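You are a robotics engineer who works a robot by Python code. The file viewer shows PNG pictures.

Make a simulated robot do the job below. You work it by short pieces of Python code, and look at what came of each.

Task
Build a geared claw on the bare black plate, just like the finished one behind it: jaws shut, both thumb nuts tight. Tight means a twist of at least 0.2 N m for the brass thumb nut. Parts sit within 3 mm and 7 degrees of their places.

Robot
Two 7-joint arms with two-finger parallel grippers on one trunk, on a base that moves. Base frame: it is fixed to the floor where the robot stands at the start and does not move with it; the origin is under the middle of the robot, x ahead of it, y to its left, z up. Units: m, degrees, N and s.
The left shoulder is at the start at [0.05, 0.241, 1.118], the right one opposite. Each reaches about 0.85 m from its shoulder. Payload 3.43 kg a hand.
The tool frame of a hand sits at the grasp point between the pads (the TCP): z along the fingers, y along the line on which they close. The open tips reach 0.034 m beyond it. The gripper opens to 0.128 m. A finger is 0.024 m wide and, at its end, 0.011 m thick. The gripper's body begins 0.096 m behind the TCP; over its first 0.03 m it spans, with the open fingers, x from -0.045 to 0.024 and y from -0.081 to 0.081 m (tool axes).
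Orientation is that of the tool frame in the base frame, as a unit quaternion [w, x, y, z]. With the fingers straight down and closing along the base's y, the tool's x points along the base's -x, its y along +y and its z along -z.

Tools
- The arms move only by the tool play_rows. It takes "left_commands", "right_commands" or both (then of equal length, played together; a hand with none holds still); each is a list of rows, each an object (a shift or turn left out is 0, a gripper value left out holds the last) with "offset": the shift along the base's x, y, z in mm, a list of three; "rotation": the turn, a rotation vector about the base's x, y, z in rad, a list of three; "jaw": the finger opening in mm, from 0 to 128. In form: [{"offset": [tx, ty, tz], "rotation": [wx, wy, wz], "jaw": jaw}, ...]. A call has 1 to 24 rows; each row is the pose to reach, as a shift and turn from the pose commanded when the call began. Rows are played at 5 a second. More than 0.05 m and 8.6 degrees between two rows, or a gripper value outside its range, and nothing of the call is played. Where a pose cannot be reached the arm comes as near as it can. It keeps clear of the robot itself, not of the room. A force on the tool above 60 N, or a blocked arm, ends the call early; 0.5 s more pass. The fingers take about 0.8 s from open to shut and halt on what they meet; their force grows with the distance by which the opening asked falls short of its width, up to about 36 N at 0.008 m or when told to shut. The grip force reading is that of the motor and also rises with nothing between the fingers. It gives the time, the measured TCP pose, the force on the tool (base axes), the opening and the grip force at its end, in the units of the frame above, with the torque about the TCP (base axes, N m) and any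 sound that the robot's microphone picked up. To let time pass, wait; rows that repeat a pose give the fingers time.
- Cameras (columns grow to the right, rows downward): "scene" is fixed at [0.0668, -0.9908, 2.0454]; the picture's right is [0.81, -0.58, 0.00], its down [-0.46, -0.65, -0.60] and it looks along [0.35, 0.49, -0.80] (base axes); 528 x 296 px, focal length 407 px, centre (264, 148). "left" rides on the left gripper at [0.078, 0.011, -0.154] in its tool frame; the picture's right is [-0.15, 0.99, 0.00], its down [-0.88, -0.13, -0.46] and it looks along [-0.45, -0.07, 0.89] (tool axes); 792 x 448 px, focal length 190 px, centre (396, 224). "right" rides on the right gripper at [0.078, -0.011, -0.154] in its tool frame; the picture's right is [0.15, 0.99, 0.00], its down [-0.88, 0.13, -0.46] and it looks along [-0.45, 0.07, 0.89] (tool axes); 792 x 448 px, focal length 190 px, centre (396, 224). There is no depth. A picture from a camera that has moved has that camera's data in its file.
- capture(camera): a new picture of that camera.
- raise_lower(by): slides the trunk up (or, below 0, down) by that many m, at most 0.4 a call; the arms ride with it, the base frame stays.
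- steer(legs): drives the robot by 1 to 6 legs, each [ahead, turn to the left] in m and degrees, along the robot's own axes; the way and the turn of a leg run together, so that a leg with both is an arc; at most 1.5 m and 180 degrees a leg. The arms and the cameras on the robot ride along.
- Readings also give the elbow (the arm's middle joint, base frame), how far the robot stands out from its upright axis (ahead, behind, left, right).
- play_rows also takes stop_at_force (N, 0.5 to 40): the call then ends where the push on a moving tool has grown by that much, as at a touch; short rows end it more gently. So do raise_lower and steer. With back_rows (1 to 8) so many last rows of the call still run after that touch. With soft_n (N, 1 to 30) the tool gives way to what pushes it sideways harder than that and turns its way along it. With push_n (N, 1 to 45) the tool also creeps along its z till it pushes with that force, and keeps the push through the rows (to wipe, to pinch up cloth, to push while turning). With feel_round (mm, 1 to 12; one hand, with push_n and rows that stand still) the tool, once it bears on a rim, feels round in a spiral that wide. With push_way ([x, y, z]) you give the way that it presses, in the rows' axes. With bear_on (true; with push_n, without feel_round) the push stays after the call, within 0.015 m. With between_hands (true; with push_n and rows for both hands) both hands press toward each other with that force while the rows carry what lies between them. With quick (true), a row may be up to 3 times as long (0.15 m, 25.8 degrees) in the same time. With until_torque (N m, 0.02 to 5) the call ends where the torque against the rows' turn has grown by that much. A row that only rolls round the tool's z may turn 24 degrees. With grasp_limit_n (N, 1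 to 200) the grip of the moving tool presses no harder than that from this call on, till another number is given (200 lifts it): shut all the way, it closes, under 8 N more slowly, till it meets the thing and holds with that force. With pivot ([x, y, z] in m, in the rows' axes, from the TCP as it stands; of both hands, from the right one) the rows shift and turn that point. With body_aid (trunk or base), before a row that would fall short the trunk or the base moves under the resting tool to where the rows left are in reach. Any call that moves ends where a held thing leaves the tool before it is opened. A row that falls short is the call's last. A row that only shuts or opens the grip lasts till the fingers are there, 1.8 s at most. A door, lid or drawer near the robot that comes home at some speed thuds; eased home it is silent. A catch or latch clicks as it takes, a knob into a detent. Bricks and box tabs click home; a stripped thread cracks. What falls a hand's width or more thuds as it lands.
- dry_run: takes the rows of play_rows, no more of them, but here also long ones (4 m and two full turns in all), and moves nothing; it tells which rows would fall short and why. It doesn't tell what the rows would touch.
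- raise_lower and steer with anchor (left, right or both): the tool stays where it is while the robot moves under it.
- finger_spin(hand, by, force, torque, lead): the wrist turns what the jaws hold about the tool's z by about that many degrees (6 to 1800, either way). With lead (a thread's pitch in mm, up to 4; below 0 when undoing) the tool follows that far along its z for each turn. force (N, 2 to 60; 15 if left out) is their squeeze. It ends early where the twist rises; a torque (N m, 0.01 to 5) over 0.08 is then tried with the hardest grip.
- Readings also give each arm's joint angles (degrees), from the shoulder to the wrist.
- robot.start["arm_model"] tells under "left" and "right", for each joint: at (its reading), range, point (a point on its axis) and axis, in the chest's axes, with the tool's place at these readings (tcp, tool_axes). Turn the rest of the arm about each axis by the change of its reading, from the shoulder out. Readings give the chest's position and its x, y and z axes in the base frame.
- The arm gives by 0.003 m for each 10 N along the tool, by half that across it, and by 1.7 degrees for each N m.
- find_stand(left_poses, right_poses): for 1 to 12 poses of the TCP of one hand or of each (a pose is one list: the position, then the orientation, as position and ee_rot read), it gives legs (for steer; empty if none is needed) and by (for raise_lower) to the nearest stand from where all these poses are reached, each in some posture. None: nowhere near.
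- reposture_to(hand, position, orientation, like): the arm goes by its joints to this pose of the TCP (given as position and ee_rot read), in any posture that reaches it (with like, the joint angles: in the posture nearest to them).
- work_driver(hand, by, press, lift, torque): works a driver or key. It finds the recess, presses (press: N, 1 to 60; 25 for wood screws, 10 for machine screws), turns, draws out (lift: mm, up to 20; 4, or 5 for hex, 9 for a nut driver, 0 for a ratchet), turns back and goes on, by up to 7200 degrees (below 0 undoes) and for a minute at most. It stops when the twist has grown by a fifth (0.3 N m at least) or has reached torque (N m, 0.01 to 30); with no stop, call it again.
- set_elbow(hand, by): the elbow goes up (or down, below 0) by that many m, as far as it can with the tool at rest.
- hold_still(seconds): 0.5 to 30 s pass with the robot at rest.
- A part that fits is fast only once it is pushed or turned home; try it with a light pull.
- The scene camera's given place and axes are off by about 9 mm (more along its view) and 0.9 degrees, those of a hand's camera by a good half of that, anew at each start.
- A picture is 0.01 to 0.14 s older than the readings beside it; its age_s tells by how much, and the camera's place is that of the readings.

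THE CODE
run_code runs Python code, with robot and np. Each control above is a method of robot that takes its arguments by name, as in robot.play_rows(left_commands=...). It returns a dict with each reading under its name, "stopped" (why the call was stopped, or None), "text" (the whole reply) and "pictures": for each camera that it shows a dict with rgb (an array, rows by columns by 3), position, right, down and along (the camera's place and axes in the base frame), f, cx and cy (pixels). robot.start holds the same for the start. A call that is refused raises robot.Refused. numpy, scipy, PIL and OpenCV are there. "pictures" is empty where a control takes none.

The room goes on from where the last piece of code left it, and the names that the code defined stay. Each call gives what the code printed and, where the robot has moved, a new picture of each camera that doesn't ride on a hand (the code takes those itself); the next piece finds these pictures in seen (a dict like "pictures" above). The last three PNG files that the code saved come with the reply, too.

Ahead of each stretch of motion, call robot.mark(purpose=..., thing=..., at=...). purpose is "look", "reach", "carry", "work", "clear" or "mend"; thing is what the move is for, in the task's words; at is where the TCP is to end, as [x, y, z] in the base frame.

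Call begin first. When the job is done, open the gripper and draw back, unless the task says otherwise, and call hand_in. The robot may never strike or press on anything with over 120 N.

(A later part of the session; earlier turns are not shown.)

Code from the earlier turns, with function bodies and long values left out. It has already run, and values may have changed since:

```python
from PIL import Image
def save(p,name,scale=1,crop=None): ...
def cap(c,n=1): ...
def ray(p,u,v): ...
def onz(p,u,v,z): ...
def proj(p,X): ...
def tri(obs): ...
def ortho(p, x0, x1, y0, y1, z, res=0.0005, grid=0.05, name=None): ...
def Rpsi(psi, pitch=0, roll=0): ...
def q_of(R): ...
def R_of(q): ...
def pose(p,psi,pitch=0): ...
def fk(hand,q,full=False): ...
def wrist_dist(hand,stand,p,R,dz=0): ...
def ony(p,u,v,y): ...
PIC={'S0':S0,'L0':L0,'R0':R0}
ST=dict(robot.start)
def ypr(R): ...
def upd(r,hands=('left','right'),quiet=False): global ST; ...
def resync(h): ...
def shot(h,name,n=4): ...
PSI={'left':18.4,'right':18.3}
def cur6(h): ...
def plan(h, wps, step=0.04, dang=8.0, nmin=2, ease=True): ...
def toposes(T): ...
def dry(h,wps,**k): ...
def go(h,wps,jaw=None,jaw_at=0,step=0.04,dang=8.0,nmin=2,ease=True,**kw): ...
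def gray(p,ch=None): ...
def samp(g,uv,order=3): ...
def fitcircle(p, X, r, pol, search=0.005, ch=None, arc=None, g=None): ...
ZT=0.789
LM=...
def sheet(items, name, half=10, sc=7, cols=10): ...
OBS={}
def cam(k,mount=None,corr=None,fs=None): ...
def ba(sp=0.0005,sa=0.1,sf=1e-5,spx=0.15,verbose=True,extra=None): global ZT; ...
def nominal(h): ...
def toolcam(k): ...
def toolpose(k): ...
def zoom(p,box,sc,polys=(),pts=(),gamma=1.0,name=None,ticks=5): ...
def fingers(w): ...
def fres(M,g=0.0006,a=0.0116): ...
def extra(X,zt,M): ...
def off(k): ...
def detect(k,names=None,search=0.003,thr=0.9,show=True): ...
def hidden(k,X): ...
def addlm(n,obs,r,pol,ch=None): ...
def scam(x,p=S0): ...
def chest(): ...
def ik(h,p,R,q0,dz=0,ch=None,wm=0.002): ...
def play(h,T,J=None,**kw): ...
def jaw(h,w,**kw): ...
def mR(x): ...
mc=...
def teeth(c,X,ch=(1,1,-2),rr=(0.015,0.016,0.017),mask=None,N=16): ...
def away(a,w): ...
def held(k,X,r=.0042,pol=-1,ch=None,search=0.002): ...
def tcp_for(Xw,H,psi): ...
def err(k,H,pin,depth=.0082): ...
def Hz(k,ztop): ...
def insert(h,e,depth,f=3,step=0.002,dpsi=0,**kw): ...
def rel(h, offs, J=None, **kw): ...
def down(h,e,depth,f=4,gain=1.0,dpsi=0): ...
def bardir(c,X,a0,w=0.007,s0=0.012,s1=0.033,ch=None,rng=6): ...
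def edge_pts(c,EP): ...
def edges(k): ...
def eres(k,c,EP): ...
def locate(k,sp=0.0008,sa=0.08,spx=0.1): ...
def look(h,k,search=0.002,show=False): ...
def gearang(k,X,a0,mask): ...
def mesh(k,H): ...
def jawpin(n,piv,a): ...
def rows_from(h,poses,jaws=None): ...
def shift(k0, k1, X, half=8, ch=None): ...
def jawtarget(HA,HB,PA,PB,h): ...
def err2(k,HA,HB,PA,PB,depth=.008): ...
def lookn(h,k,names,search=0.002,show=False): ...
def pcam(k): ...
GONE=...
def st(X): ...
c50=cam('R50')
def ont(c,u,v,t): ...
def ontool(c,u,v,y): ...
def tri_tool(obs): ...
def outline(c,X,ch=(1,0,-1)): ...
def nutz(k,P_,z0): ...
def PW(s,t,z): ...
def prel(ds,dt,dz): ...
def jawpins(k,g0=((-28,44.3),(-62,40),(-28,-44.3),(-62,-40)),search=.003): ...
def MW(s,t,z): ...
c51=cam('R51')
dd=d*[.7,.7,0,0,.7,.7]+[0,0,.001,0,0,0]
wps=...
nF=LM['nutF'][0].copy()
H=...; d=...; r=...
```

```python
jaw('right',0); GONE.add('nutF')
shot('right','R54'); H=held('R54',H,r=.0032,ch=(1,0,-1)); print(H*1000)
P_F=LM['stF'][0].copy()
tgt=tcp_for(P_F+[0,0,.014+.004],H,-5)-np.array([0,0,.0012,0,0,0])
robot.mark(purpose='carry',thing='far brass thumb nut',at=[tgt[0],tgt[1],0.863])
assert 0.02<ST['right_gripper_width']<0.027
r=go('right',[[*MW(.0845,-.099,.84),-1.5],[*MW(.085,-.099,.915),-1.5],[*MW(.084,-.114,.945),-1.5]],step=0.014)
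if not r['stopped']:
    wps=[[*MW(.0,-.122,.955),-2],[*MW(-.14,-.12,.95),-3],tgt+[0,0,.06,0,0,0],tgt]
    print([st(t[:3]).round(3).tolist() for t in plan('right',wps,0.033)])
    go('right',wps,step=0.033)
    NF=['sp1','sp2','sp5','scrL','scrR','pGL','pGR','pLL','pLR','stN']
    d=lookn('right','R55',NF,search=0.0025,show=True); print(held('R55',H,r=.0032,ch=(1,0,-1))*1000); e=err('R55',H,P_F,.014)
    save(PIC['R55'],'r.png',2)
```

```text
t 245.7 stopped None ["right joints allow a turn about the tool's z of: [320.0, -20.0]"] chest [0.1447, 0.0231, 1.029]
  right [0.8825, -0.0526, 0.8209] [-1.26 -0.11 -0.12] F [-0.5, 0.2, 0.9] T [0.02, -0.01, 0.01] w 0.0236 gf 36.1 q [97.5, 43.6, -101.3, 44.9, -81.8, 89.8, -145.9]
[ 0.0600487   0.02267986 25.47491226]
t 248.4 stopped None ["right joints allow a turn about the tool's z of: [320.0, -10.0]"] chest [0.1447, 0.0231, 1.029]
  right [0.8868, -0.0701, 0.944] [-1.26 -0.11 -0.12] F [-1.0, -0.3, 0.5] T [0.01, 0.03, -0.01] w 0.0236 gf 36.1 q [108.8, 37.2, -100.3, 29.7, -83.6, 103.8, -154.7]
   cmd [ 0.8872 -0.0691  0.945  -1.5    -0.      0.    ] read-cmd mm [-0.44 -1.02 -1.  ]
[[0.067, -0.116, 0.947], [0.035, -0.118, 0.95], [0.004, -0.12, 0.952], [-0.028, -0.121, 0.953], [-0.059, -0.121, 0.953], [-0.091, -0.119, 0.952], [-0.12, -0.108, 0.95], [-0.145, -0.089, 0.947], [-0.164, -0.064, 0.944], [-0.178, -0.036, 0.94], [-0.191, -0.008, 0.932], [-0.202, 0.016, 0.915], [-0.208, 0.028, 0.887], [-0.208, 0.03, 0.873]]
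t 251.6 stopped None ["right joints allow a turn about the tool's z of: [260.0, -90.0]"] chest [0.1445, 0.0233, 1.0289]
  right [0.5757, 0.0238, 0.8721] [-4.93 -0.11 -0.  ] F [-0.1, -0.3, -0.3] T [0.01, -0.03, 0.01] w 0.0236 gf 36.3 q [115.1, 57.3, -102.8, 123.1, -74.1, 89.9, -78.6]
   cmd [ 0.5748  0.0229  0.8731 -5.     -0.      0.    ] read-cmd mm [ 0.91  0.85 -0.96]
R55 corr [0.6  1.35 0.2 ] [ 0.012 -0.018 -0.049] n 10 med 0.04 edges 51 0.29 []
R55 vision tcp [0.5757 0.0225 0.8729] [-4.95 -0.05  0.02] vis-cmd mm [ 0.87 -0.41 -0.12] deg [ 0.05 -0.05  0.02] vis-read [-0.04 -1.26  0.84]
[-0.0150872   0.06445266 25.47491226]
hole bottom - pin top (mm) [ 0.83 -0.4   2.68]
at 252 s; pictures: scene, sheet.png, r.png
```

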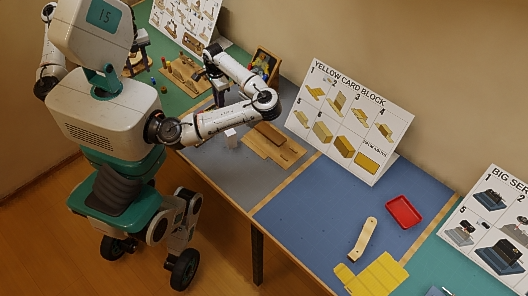

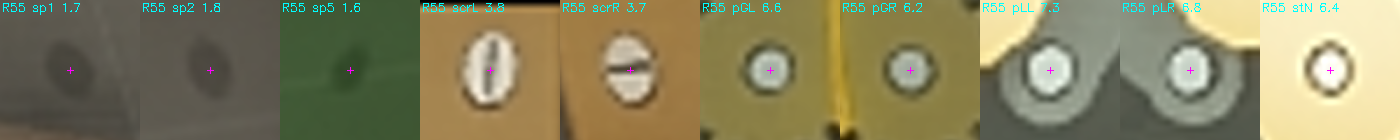

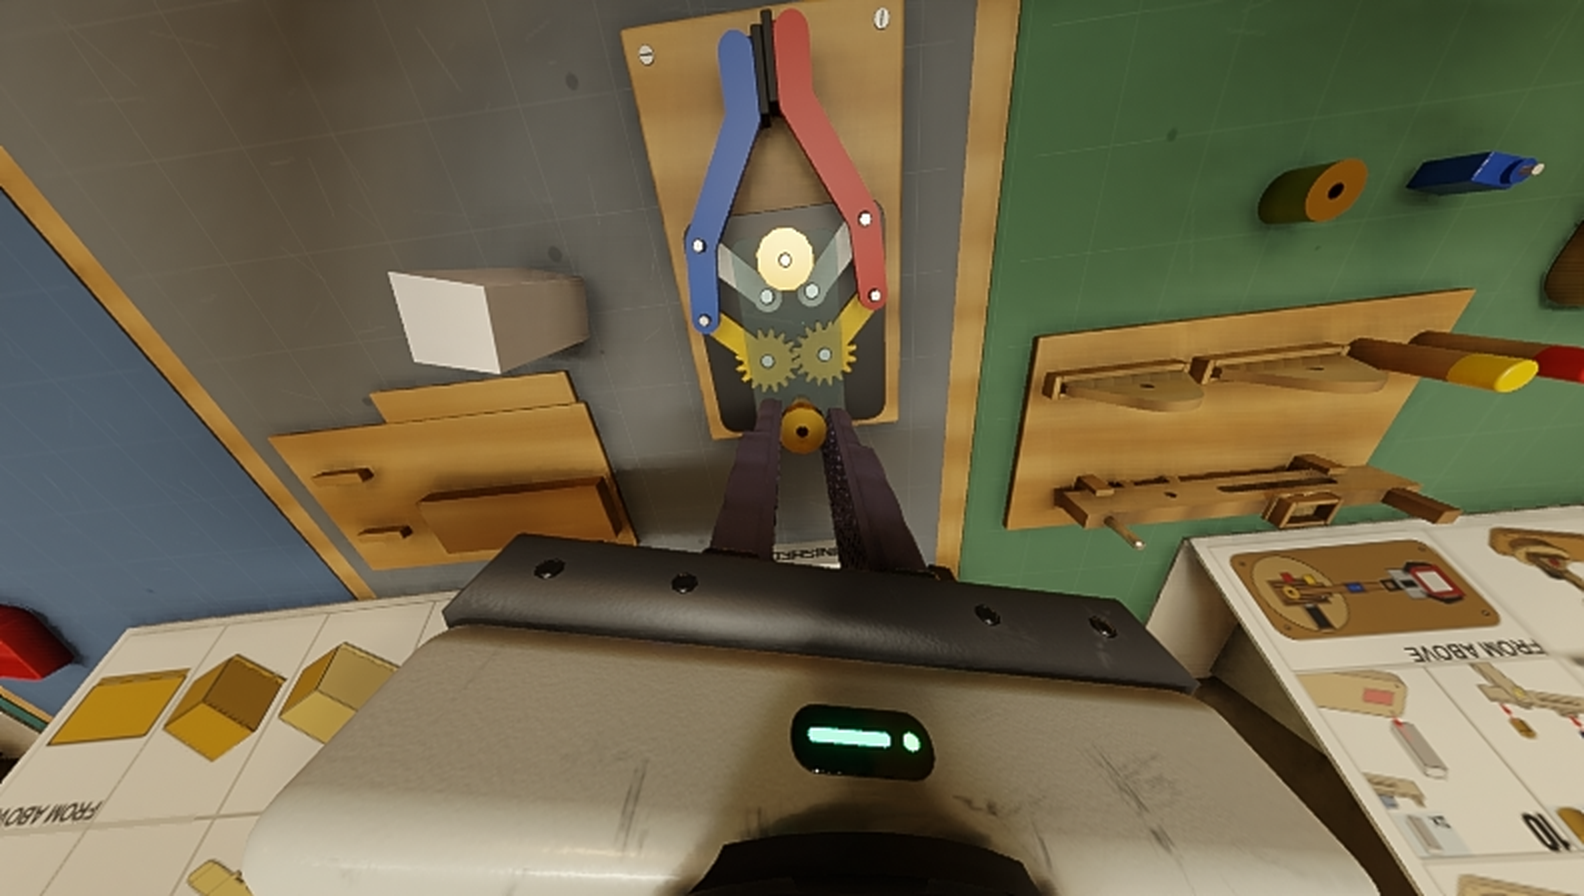

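```python
x,y=-e[:2]*800; z0=e[2]*1000
rel('right',[[x,y,-z] for z in (1.2,z0-.3,z0+1,z0+3,z0+5,z0+6.5,z0+8,z0+9.5)],stop_at_force=4)
d=lookn('right','R56',NF,search=0.0015); e=err('R56',H,P_F,.014); print(held('R56',H,r=.0032,ch=(1,0,-1))*1000)
im=zoom(cam('R56'),(360,170,445,250),12,gamma=.7,name='a.png',pts=[P_F])
```

```text
t 253.5 stopped None ["right joints allow a turn about the tool's z of: [250.0, -90.0]"] chest [0.1444, 0.0233, 1.0289]
  right [0.5747, 0.024, 0.8622] [-4.93 -0.11 -0.  ] F [0.9, 0.1, 2.3] T [0.0, 0.04, 0.0] w 0.0233 gf 36.5 q [113.9, 57.4, -103.4, 123.7, -75.6, 88.8, -78.3]
   cmd [ 0.5741  0.0233  0.8609 -5.     -0.      0.    ] read-cmd mm [0.57 0.73 1.32]
R56 corr [0.69 0.45 1.29] [-0.027 -0.037  0.053] n 9 med 0.04 edges 50 0.07 []
R56 vision tcp [0.5746 0.0229 0.8629] [-4.9   0.02  0.03] vis-cmd mm [ 0.49 -0.35  2.03] deg [0.1  0.02 0.03] vis-read [-0.08 -1.09  0.71]
hole bottom - pin top (mm) [-0.16 -0.02 -7.35]
[ 0.16522069 -0.0447626  25.47491226]
at 254 s; pictures: scene, a.png
```

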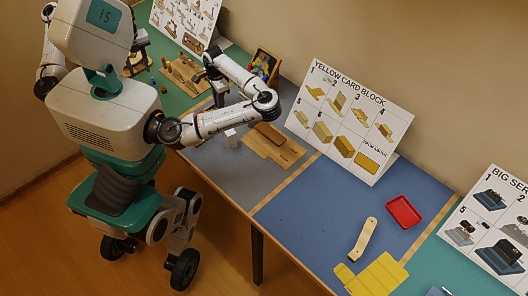

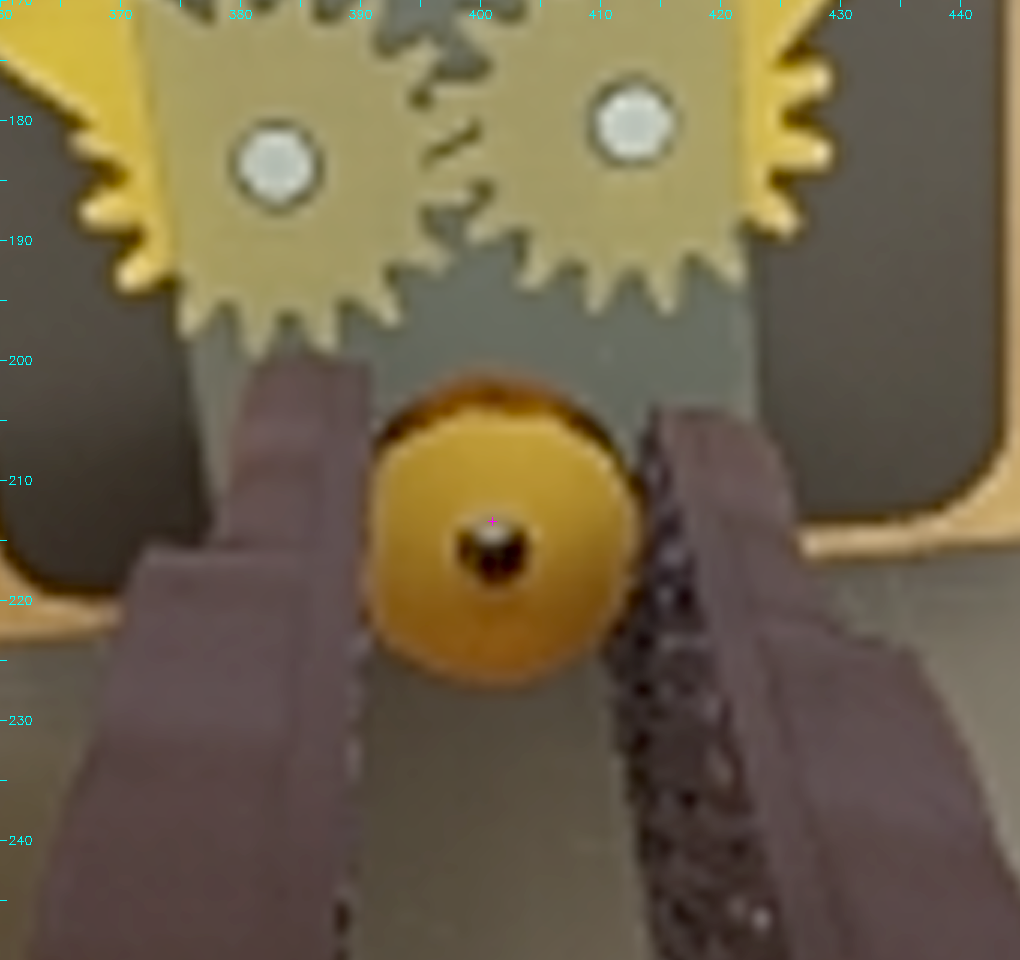

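```python
robot.mark(purpose='work',thing='far brass thumb nut',at=[0.5747,0.023,0.858])
r=upd(robot.finger_spin(hand='right',by=1800,force=15,torque=0.3,lead=1.0),('right',)); resync('right')
d=lookn('right','R57',NF,search=0.002); save(PIC['R57'],'r.png',2)
X=nutz('R57',P_F,0.833)
im=zoom(cam('R57'),(360,170,445,250),12,gamma=.7,name='a.png',pts=[P_F,X])
```

```text
t 318.8 stopped the twist at the wrist rose to the torque asked for ['fingers rolled: 1471.0', 'strokes: 11', 'stopped: the twist at the wrist rose to the torque asked for'] chest [0.1445, 0.0233, 1.0289]
  right [0.5745, 0.0232, 0.8596] [-160.08    0.72    0.11] F [0.3, 0.1, -0.1] T [-0.04, 0.01, 0.01] w 0.0371 gf 0.1 q [71.0, 52.0, -53.8, 123.1, -87.6, 114.0, 80.2]
R57 corr [ 1.41 -0.08 -0.91] [ 0.087 -0.022  0.01 ] n 3 med 0.09 edges 42 0.12 [('sp5', [-0.9, 0.0])]
R57 vision tcp [0.5739 0.0229 0.8594] [-159.89    0.82    0.07] vis-cmd mm [-0.62 -0.25 -0.17] deg [ 0.19  0.11 -0.03] vis-read [-0.62 -0.25 -0.17]
nut top [0.5746 0.0233 0.832 ] side [-0.18  0.29]
at 319 s; pictures: scene, r.png, a.png
```

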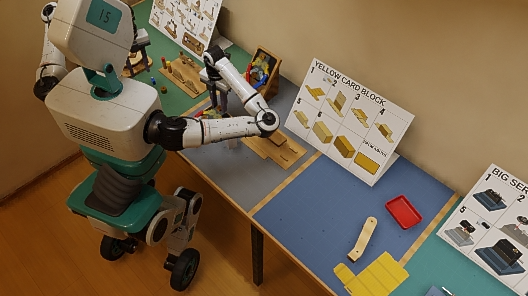

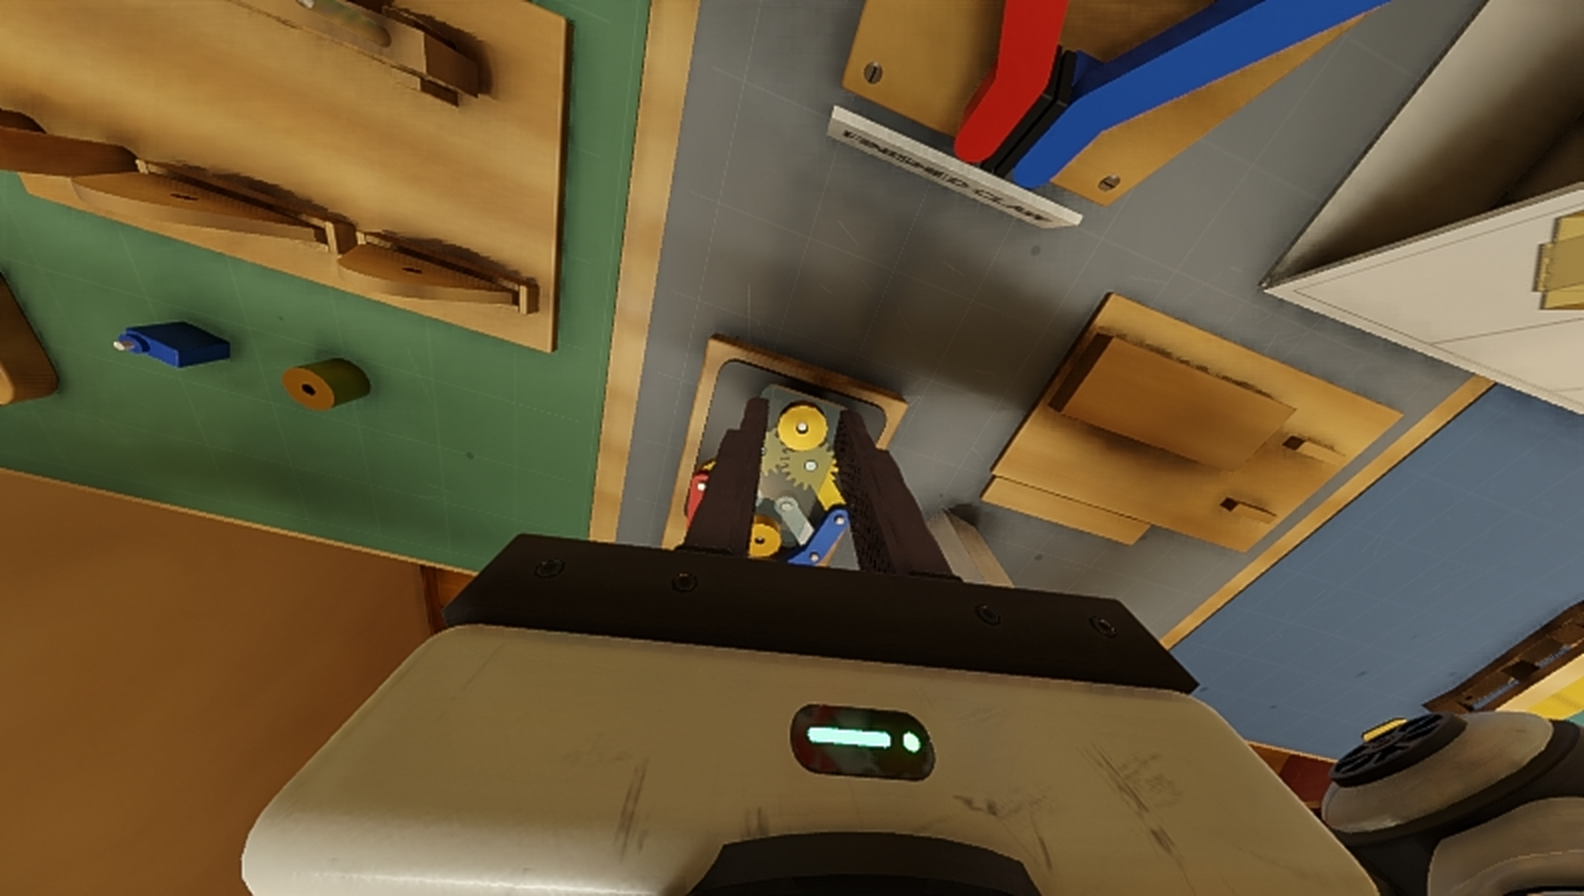

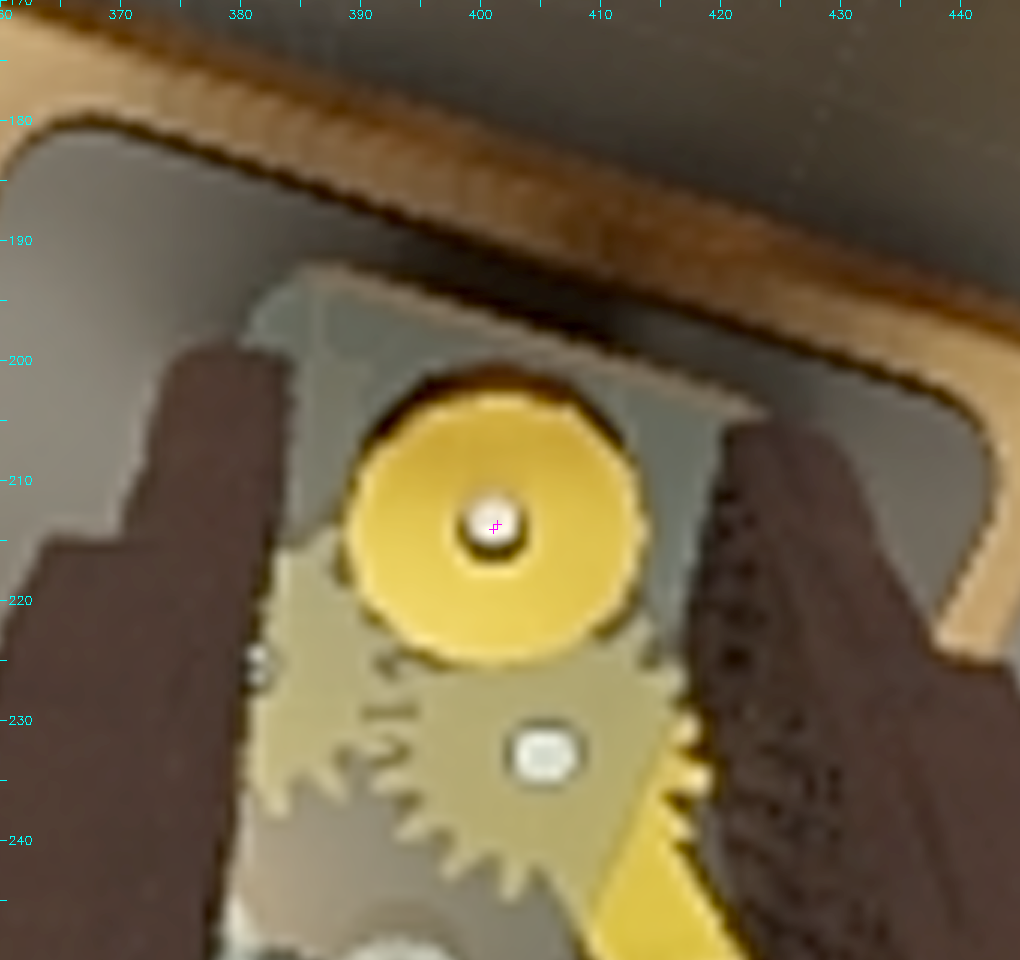

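```python
PSI['right']=-160; c=cur6('right')
robot.mark(purpose='clear',thing='geared claw',at=[0.55,-0.08,0.975])
go('right',[[c[0],c[1],0.93,c[3]+5],[0.55,-0.08,0.975,-110]],jaw=80,jaw_at=2,step=0.035)
shot('right','R58',8); detect('R58',NF+['stF'],search=.002,show=False); d=locate('R58'); save(PIC['R58'],'r.png',2)
jp=jawpins('R58'); jp=jawpins('R55'); jp=jawpins('R56')
ims=[ortho(pcam(k),-0.15,0.06,-0.065,0.065,0.8215,res=0.00024,grid=0.02) for k in ('R58','R55')]+[ortho(mc,-0.15,0.06,-0.065,0.065,0.0081,res=0.00024,grid=0.02)]
Image.fromarray(np.hstack(ims)).save('a.png')
# heights of the jaws' round ends and the nuts, from three views
for nm,(s,t,z),rr,ch,arc in [('red end',(-29.2,42.8,.8215),.0073,(1,-1,0),(-80,100)),('blue end',(-26.8,-45,.8215),.0073,(-1,0,1),(-100,80)),('near nut',(-50,0,.832),.0129,(1,0,0),None)]:
    ob=[(cam(k),*fitcircle(cam(k),PW(s/1000,t/1000,z),rr,1,.002,ch=ch,arc=arc)[0]) for k in ('R58','R55','L26','R57')[:3]]
    print(nm,tri(ob))
shot('scene','S5',6); save(PIC['S5'],'s.png',6,(150,30,330,180))
```

```text
t 320.9 stopped None ["right joints allow a turn about the tool's z of: [150.0, -190.0]"] chest [0.1446, 0.0234, 1.0287]
  right [0.5504, -0.0805, 0.9768] [-109.79   -0.07   -0.09] F [-0.2, -0.7, -0.4] T [0.0, -0.01, -0.02] w 0.0795 gf 0.1 q [111.0, 72.9, -71.7, 127.2, -59.6, 115.3, 24.2]
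   cmd [   0.55    -0.08     0.975 -110.      -0.       0.   ] read-cmd mm [ 0.4 -0.5  1.8]
R58 corr [0.5  0.25 0.28] [ 0.026  0.042 -0.03 ] n 10 med 0.05 edges 78 0.09 []
R58 vision tcp [ 0.5496 -0.0806  0.9761] [-109.79    0.01   -0.12] vis-cmd mm [-0.4  -0.63  1.07] deg [ 0.21  0.01 -0.12] vis-read [-0.8  -0.13 -0.73]
redA,redB,bluA,bluB [array([-29.3,  43. ]), array([-63.,  39.]), array([-27. , -44.8]), array([-60.5, -40.2])]
redA,redB,bluA,bluB [array([-29.2,  43. ]), array([-63.2,  38.8]), array([-26.8, -44.9]), array([-60.8, -40.6])]
redA,redB,bluA,bluB [array([-29.2,  43. ]), array([-63.2,  38.9]), array([-26.8, -44.9]), array([-60.7, -40.5])]
red end (array([0.50910854, 0.05519615, 0.82012619]), [array([-0.16, -0.17]), array([-0.07,  0.06]), array([ 0.19, -0.1 ])])
blue end (array([ 0.52623301, -0.03115438,  0.82035802]), [array([0.  , 0.08]), array([0.04, 0.02]), array([-0.09, -0.01])])
near nut (array([0.49579676, 0.0093598 , 0.83264591]), [array([-0.  ,  0.02]), array([0.04, 0.01]), array([ 0.01, -0.01])])
at 321 s; pictures: scene, r.png, a.png, s.png
```

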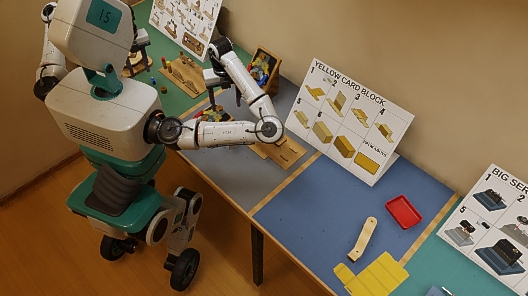

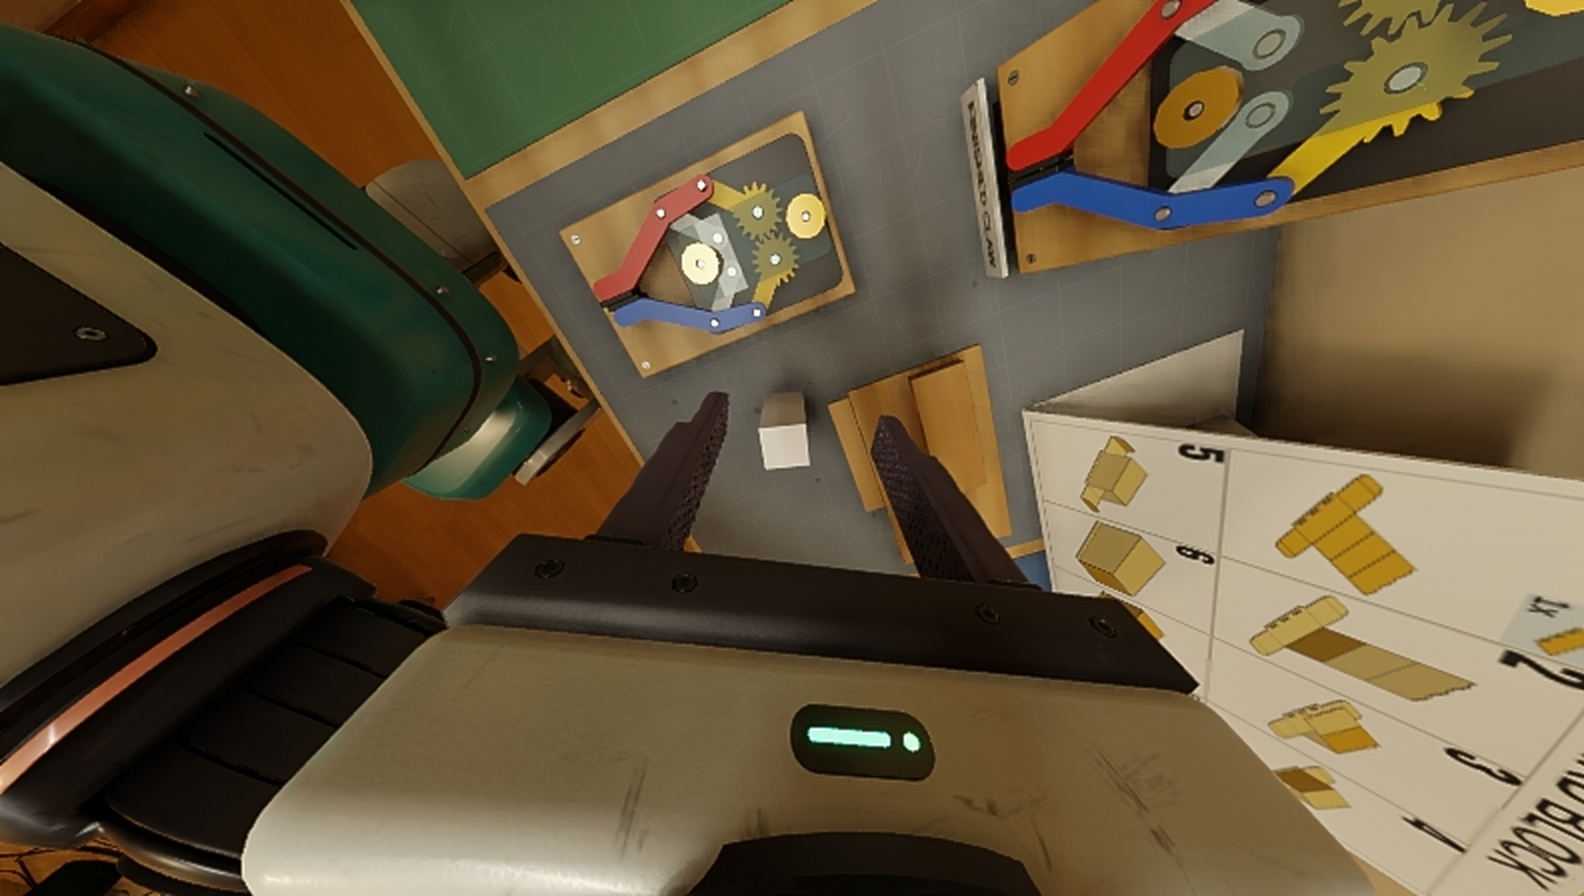

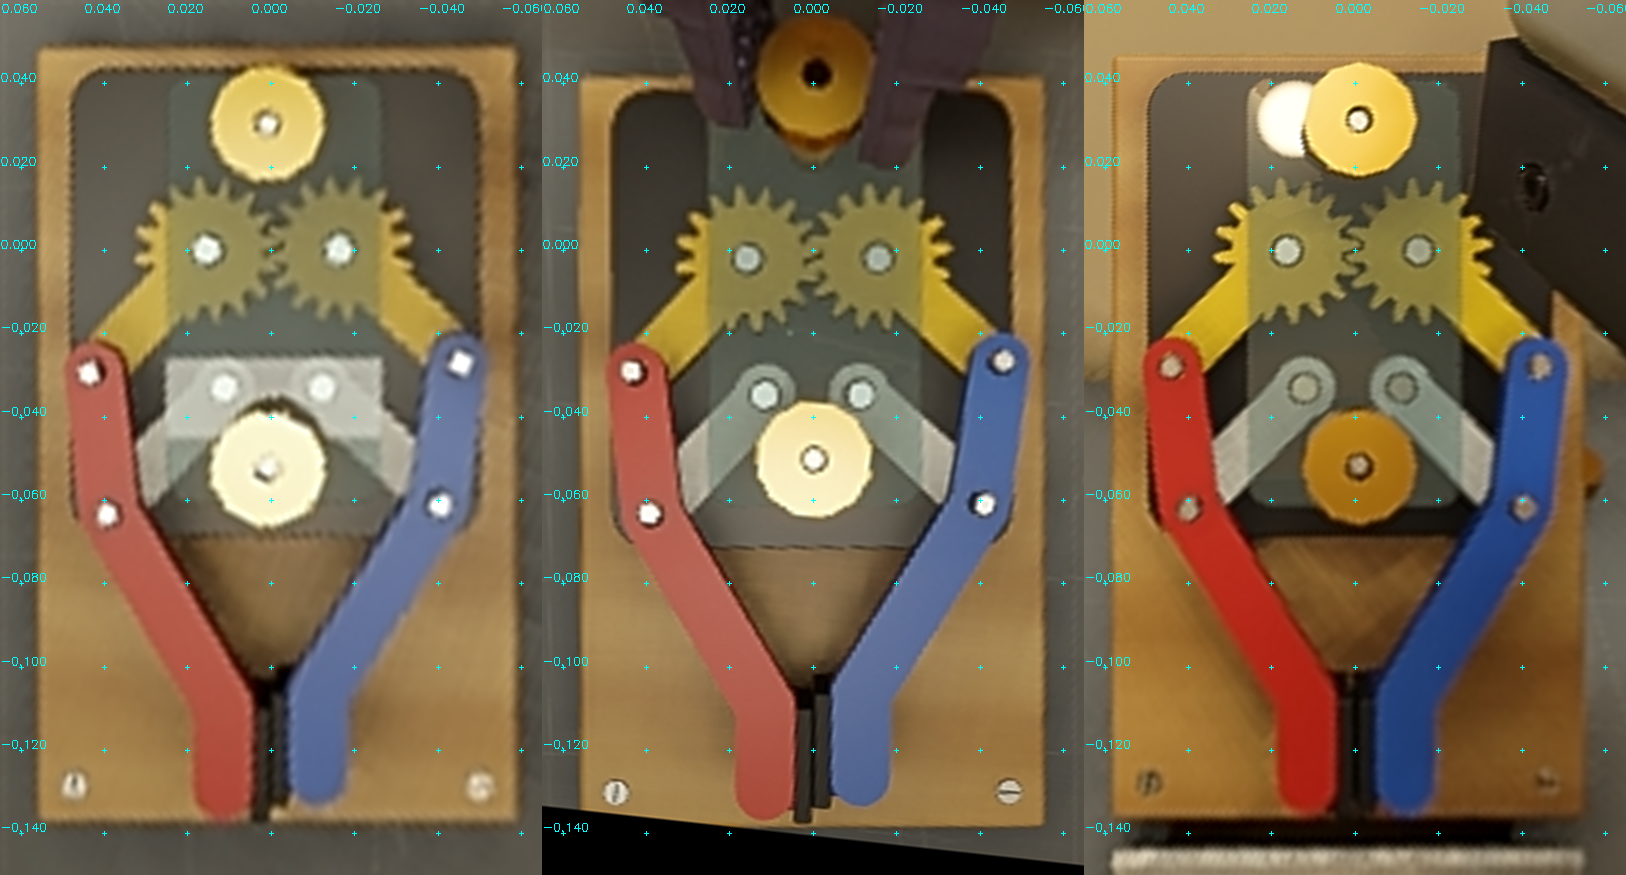

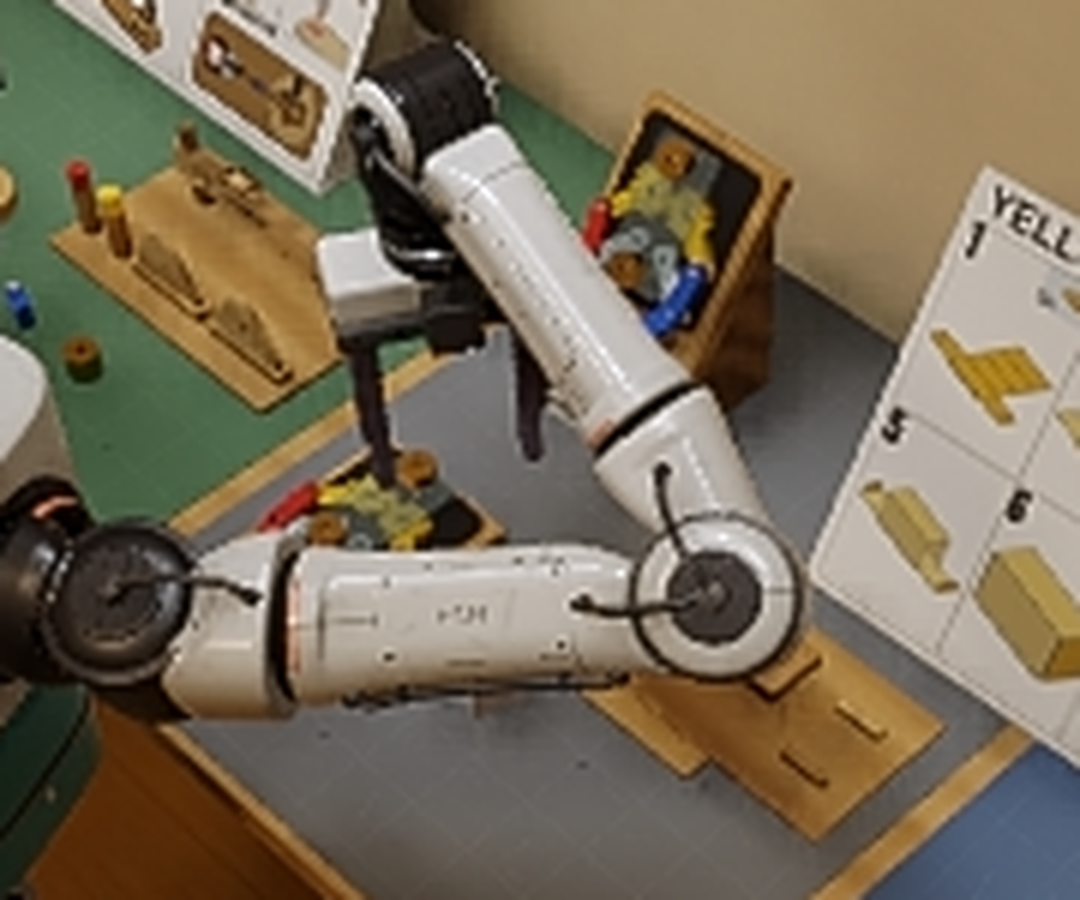

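Request:
hand_in()

```text
Handed in.
```

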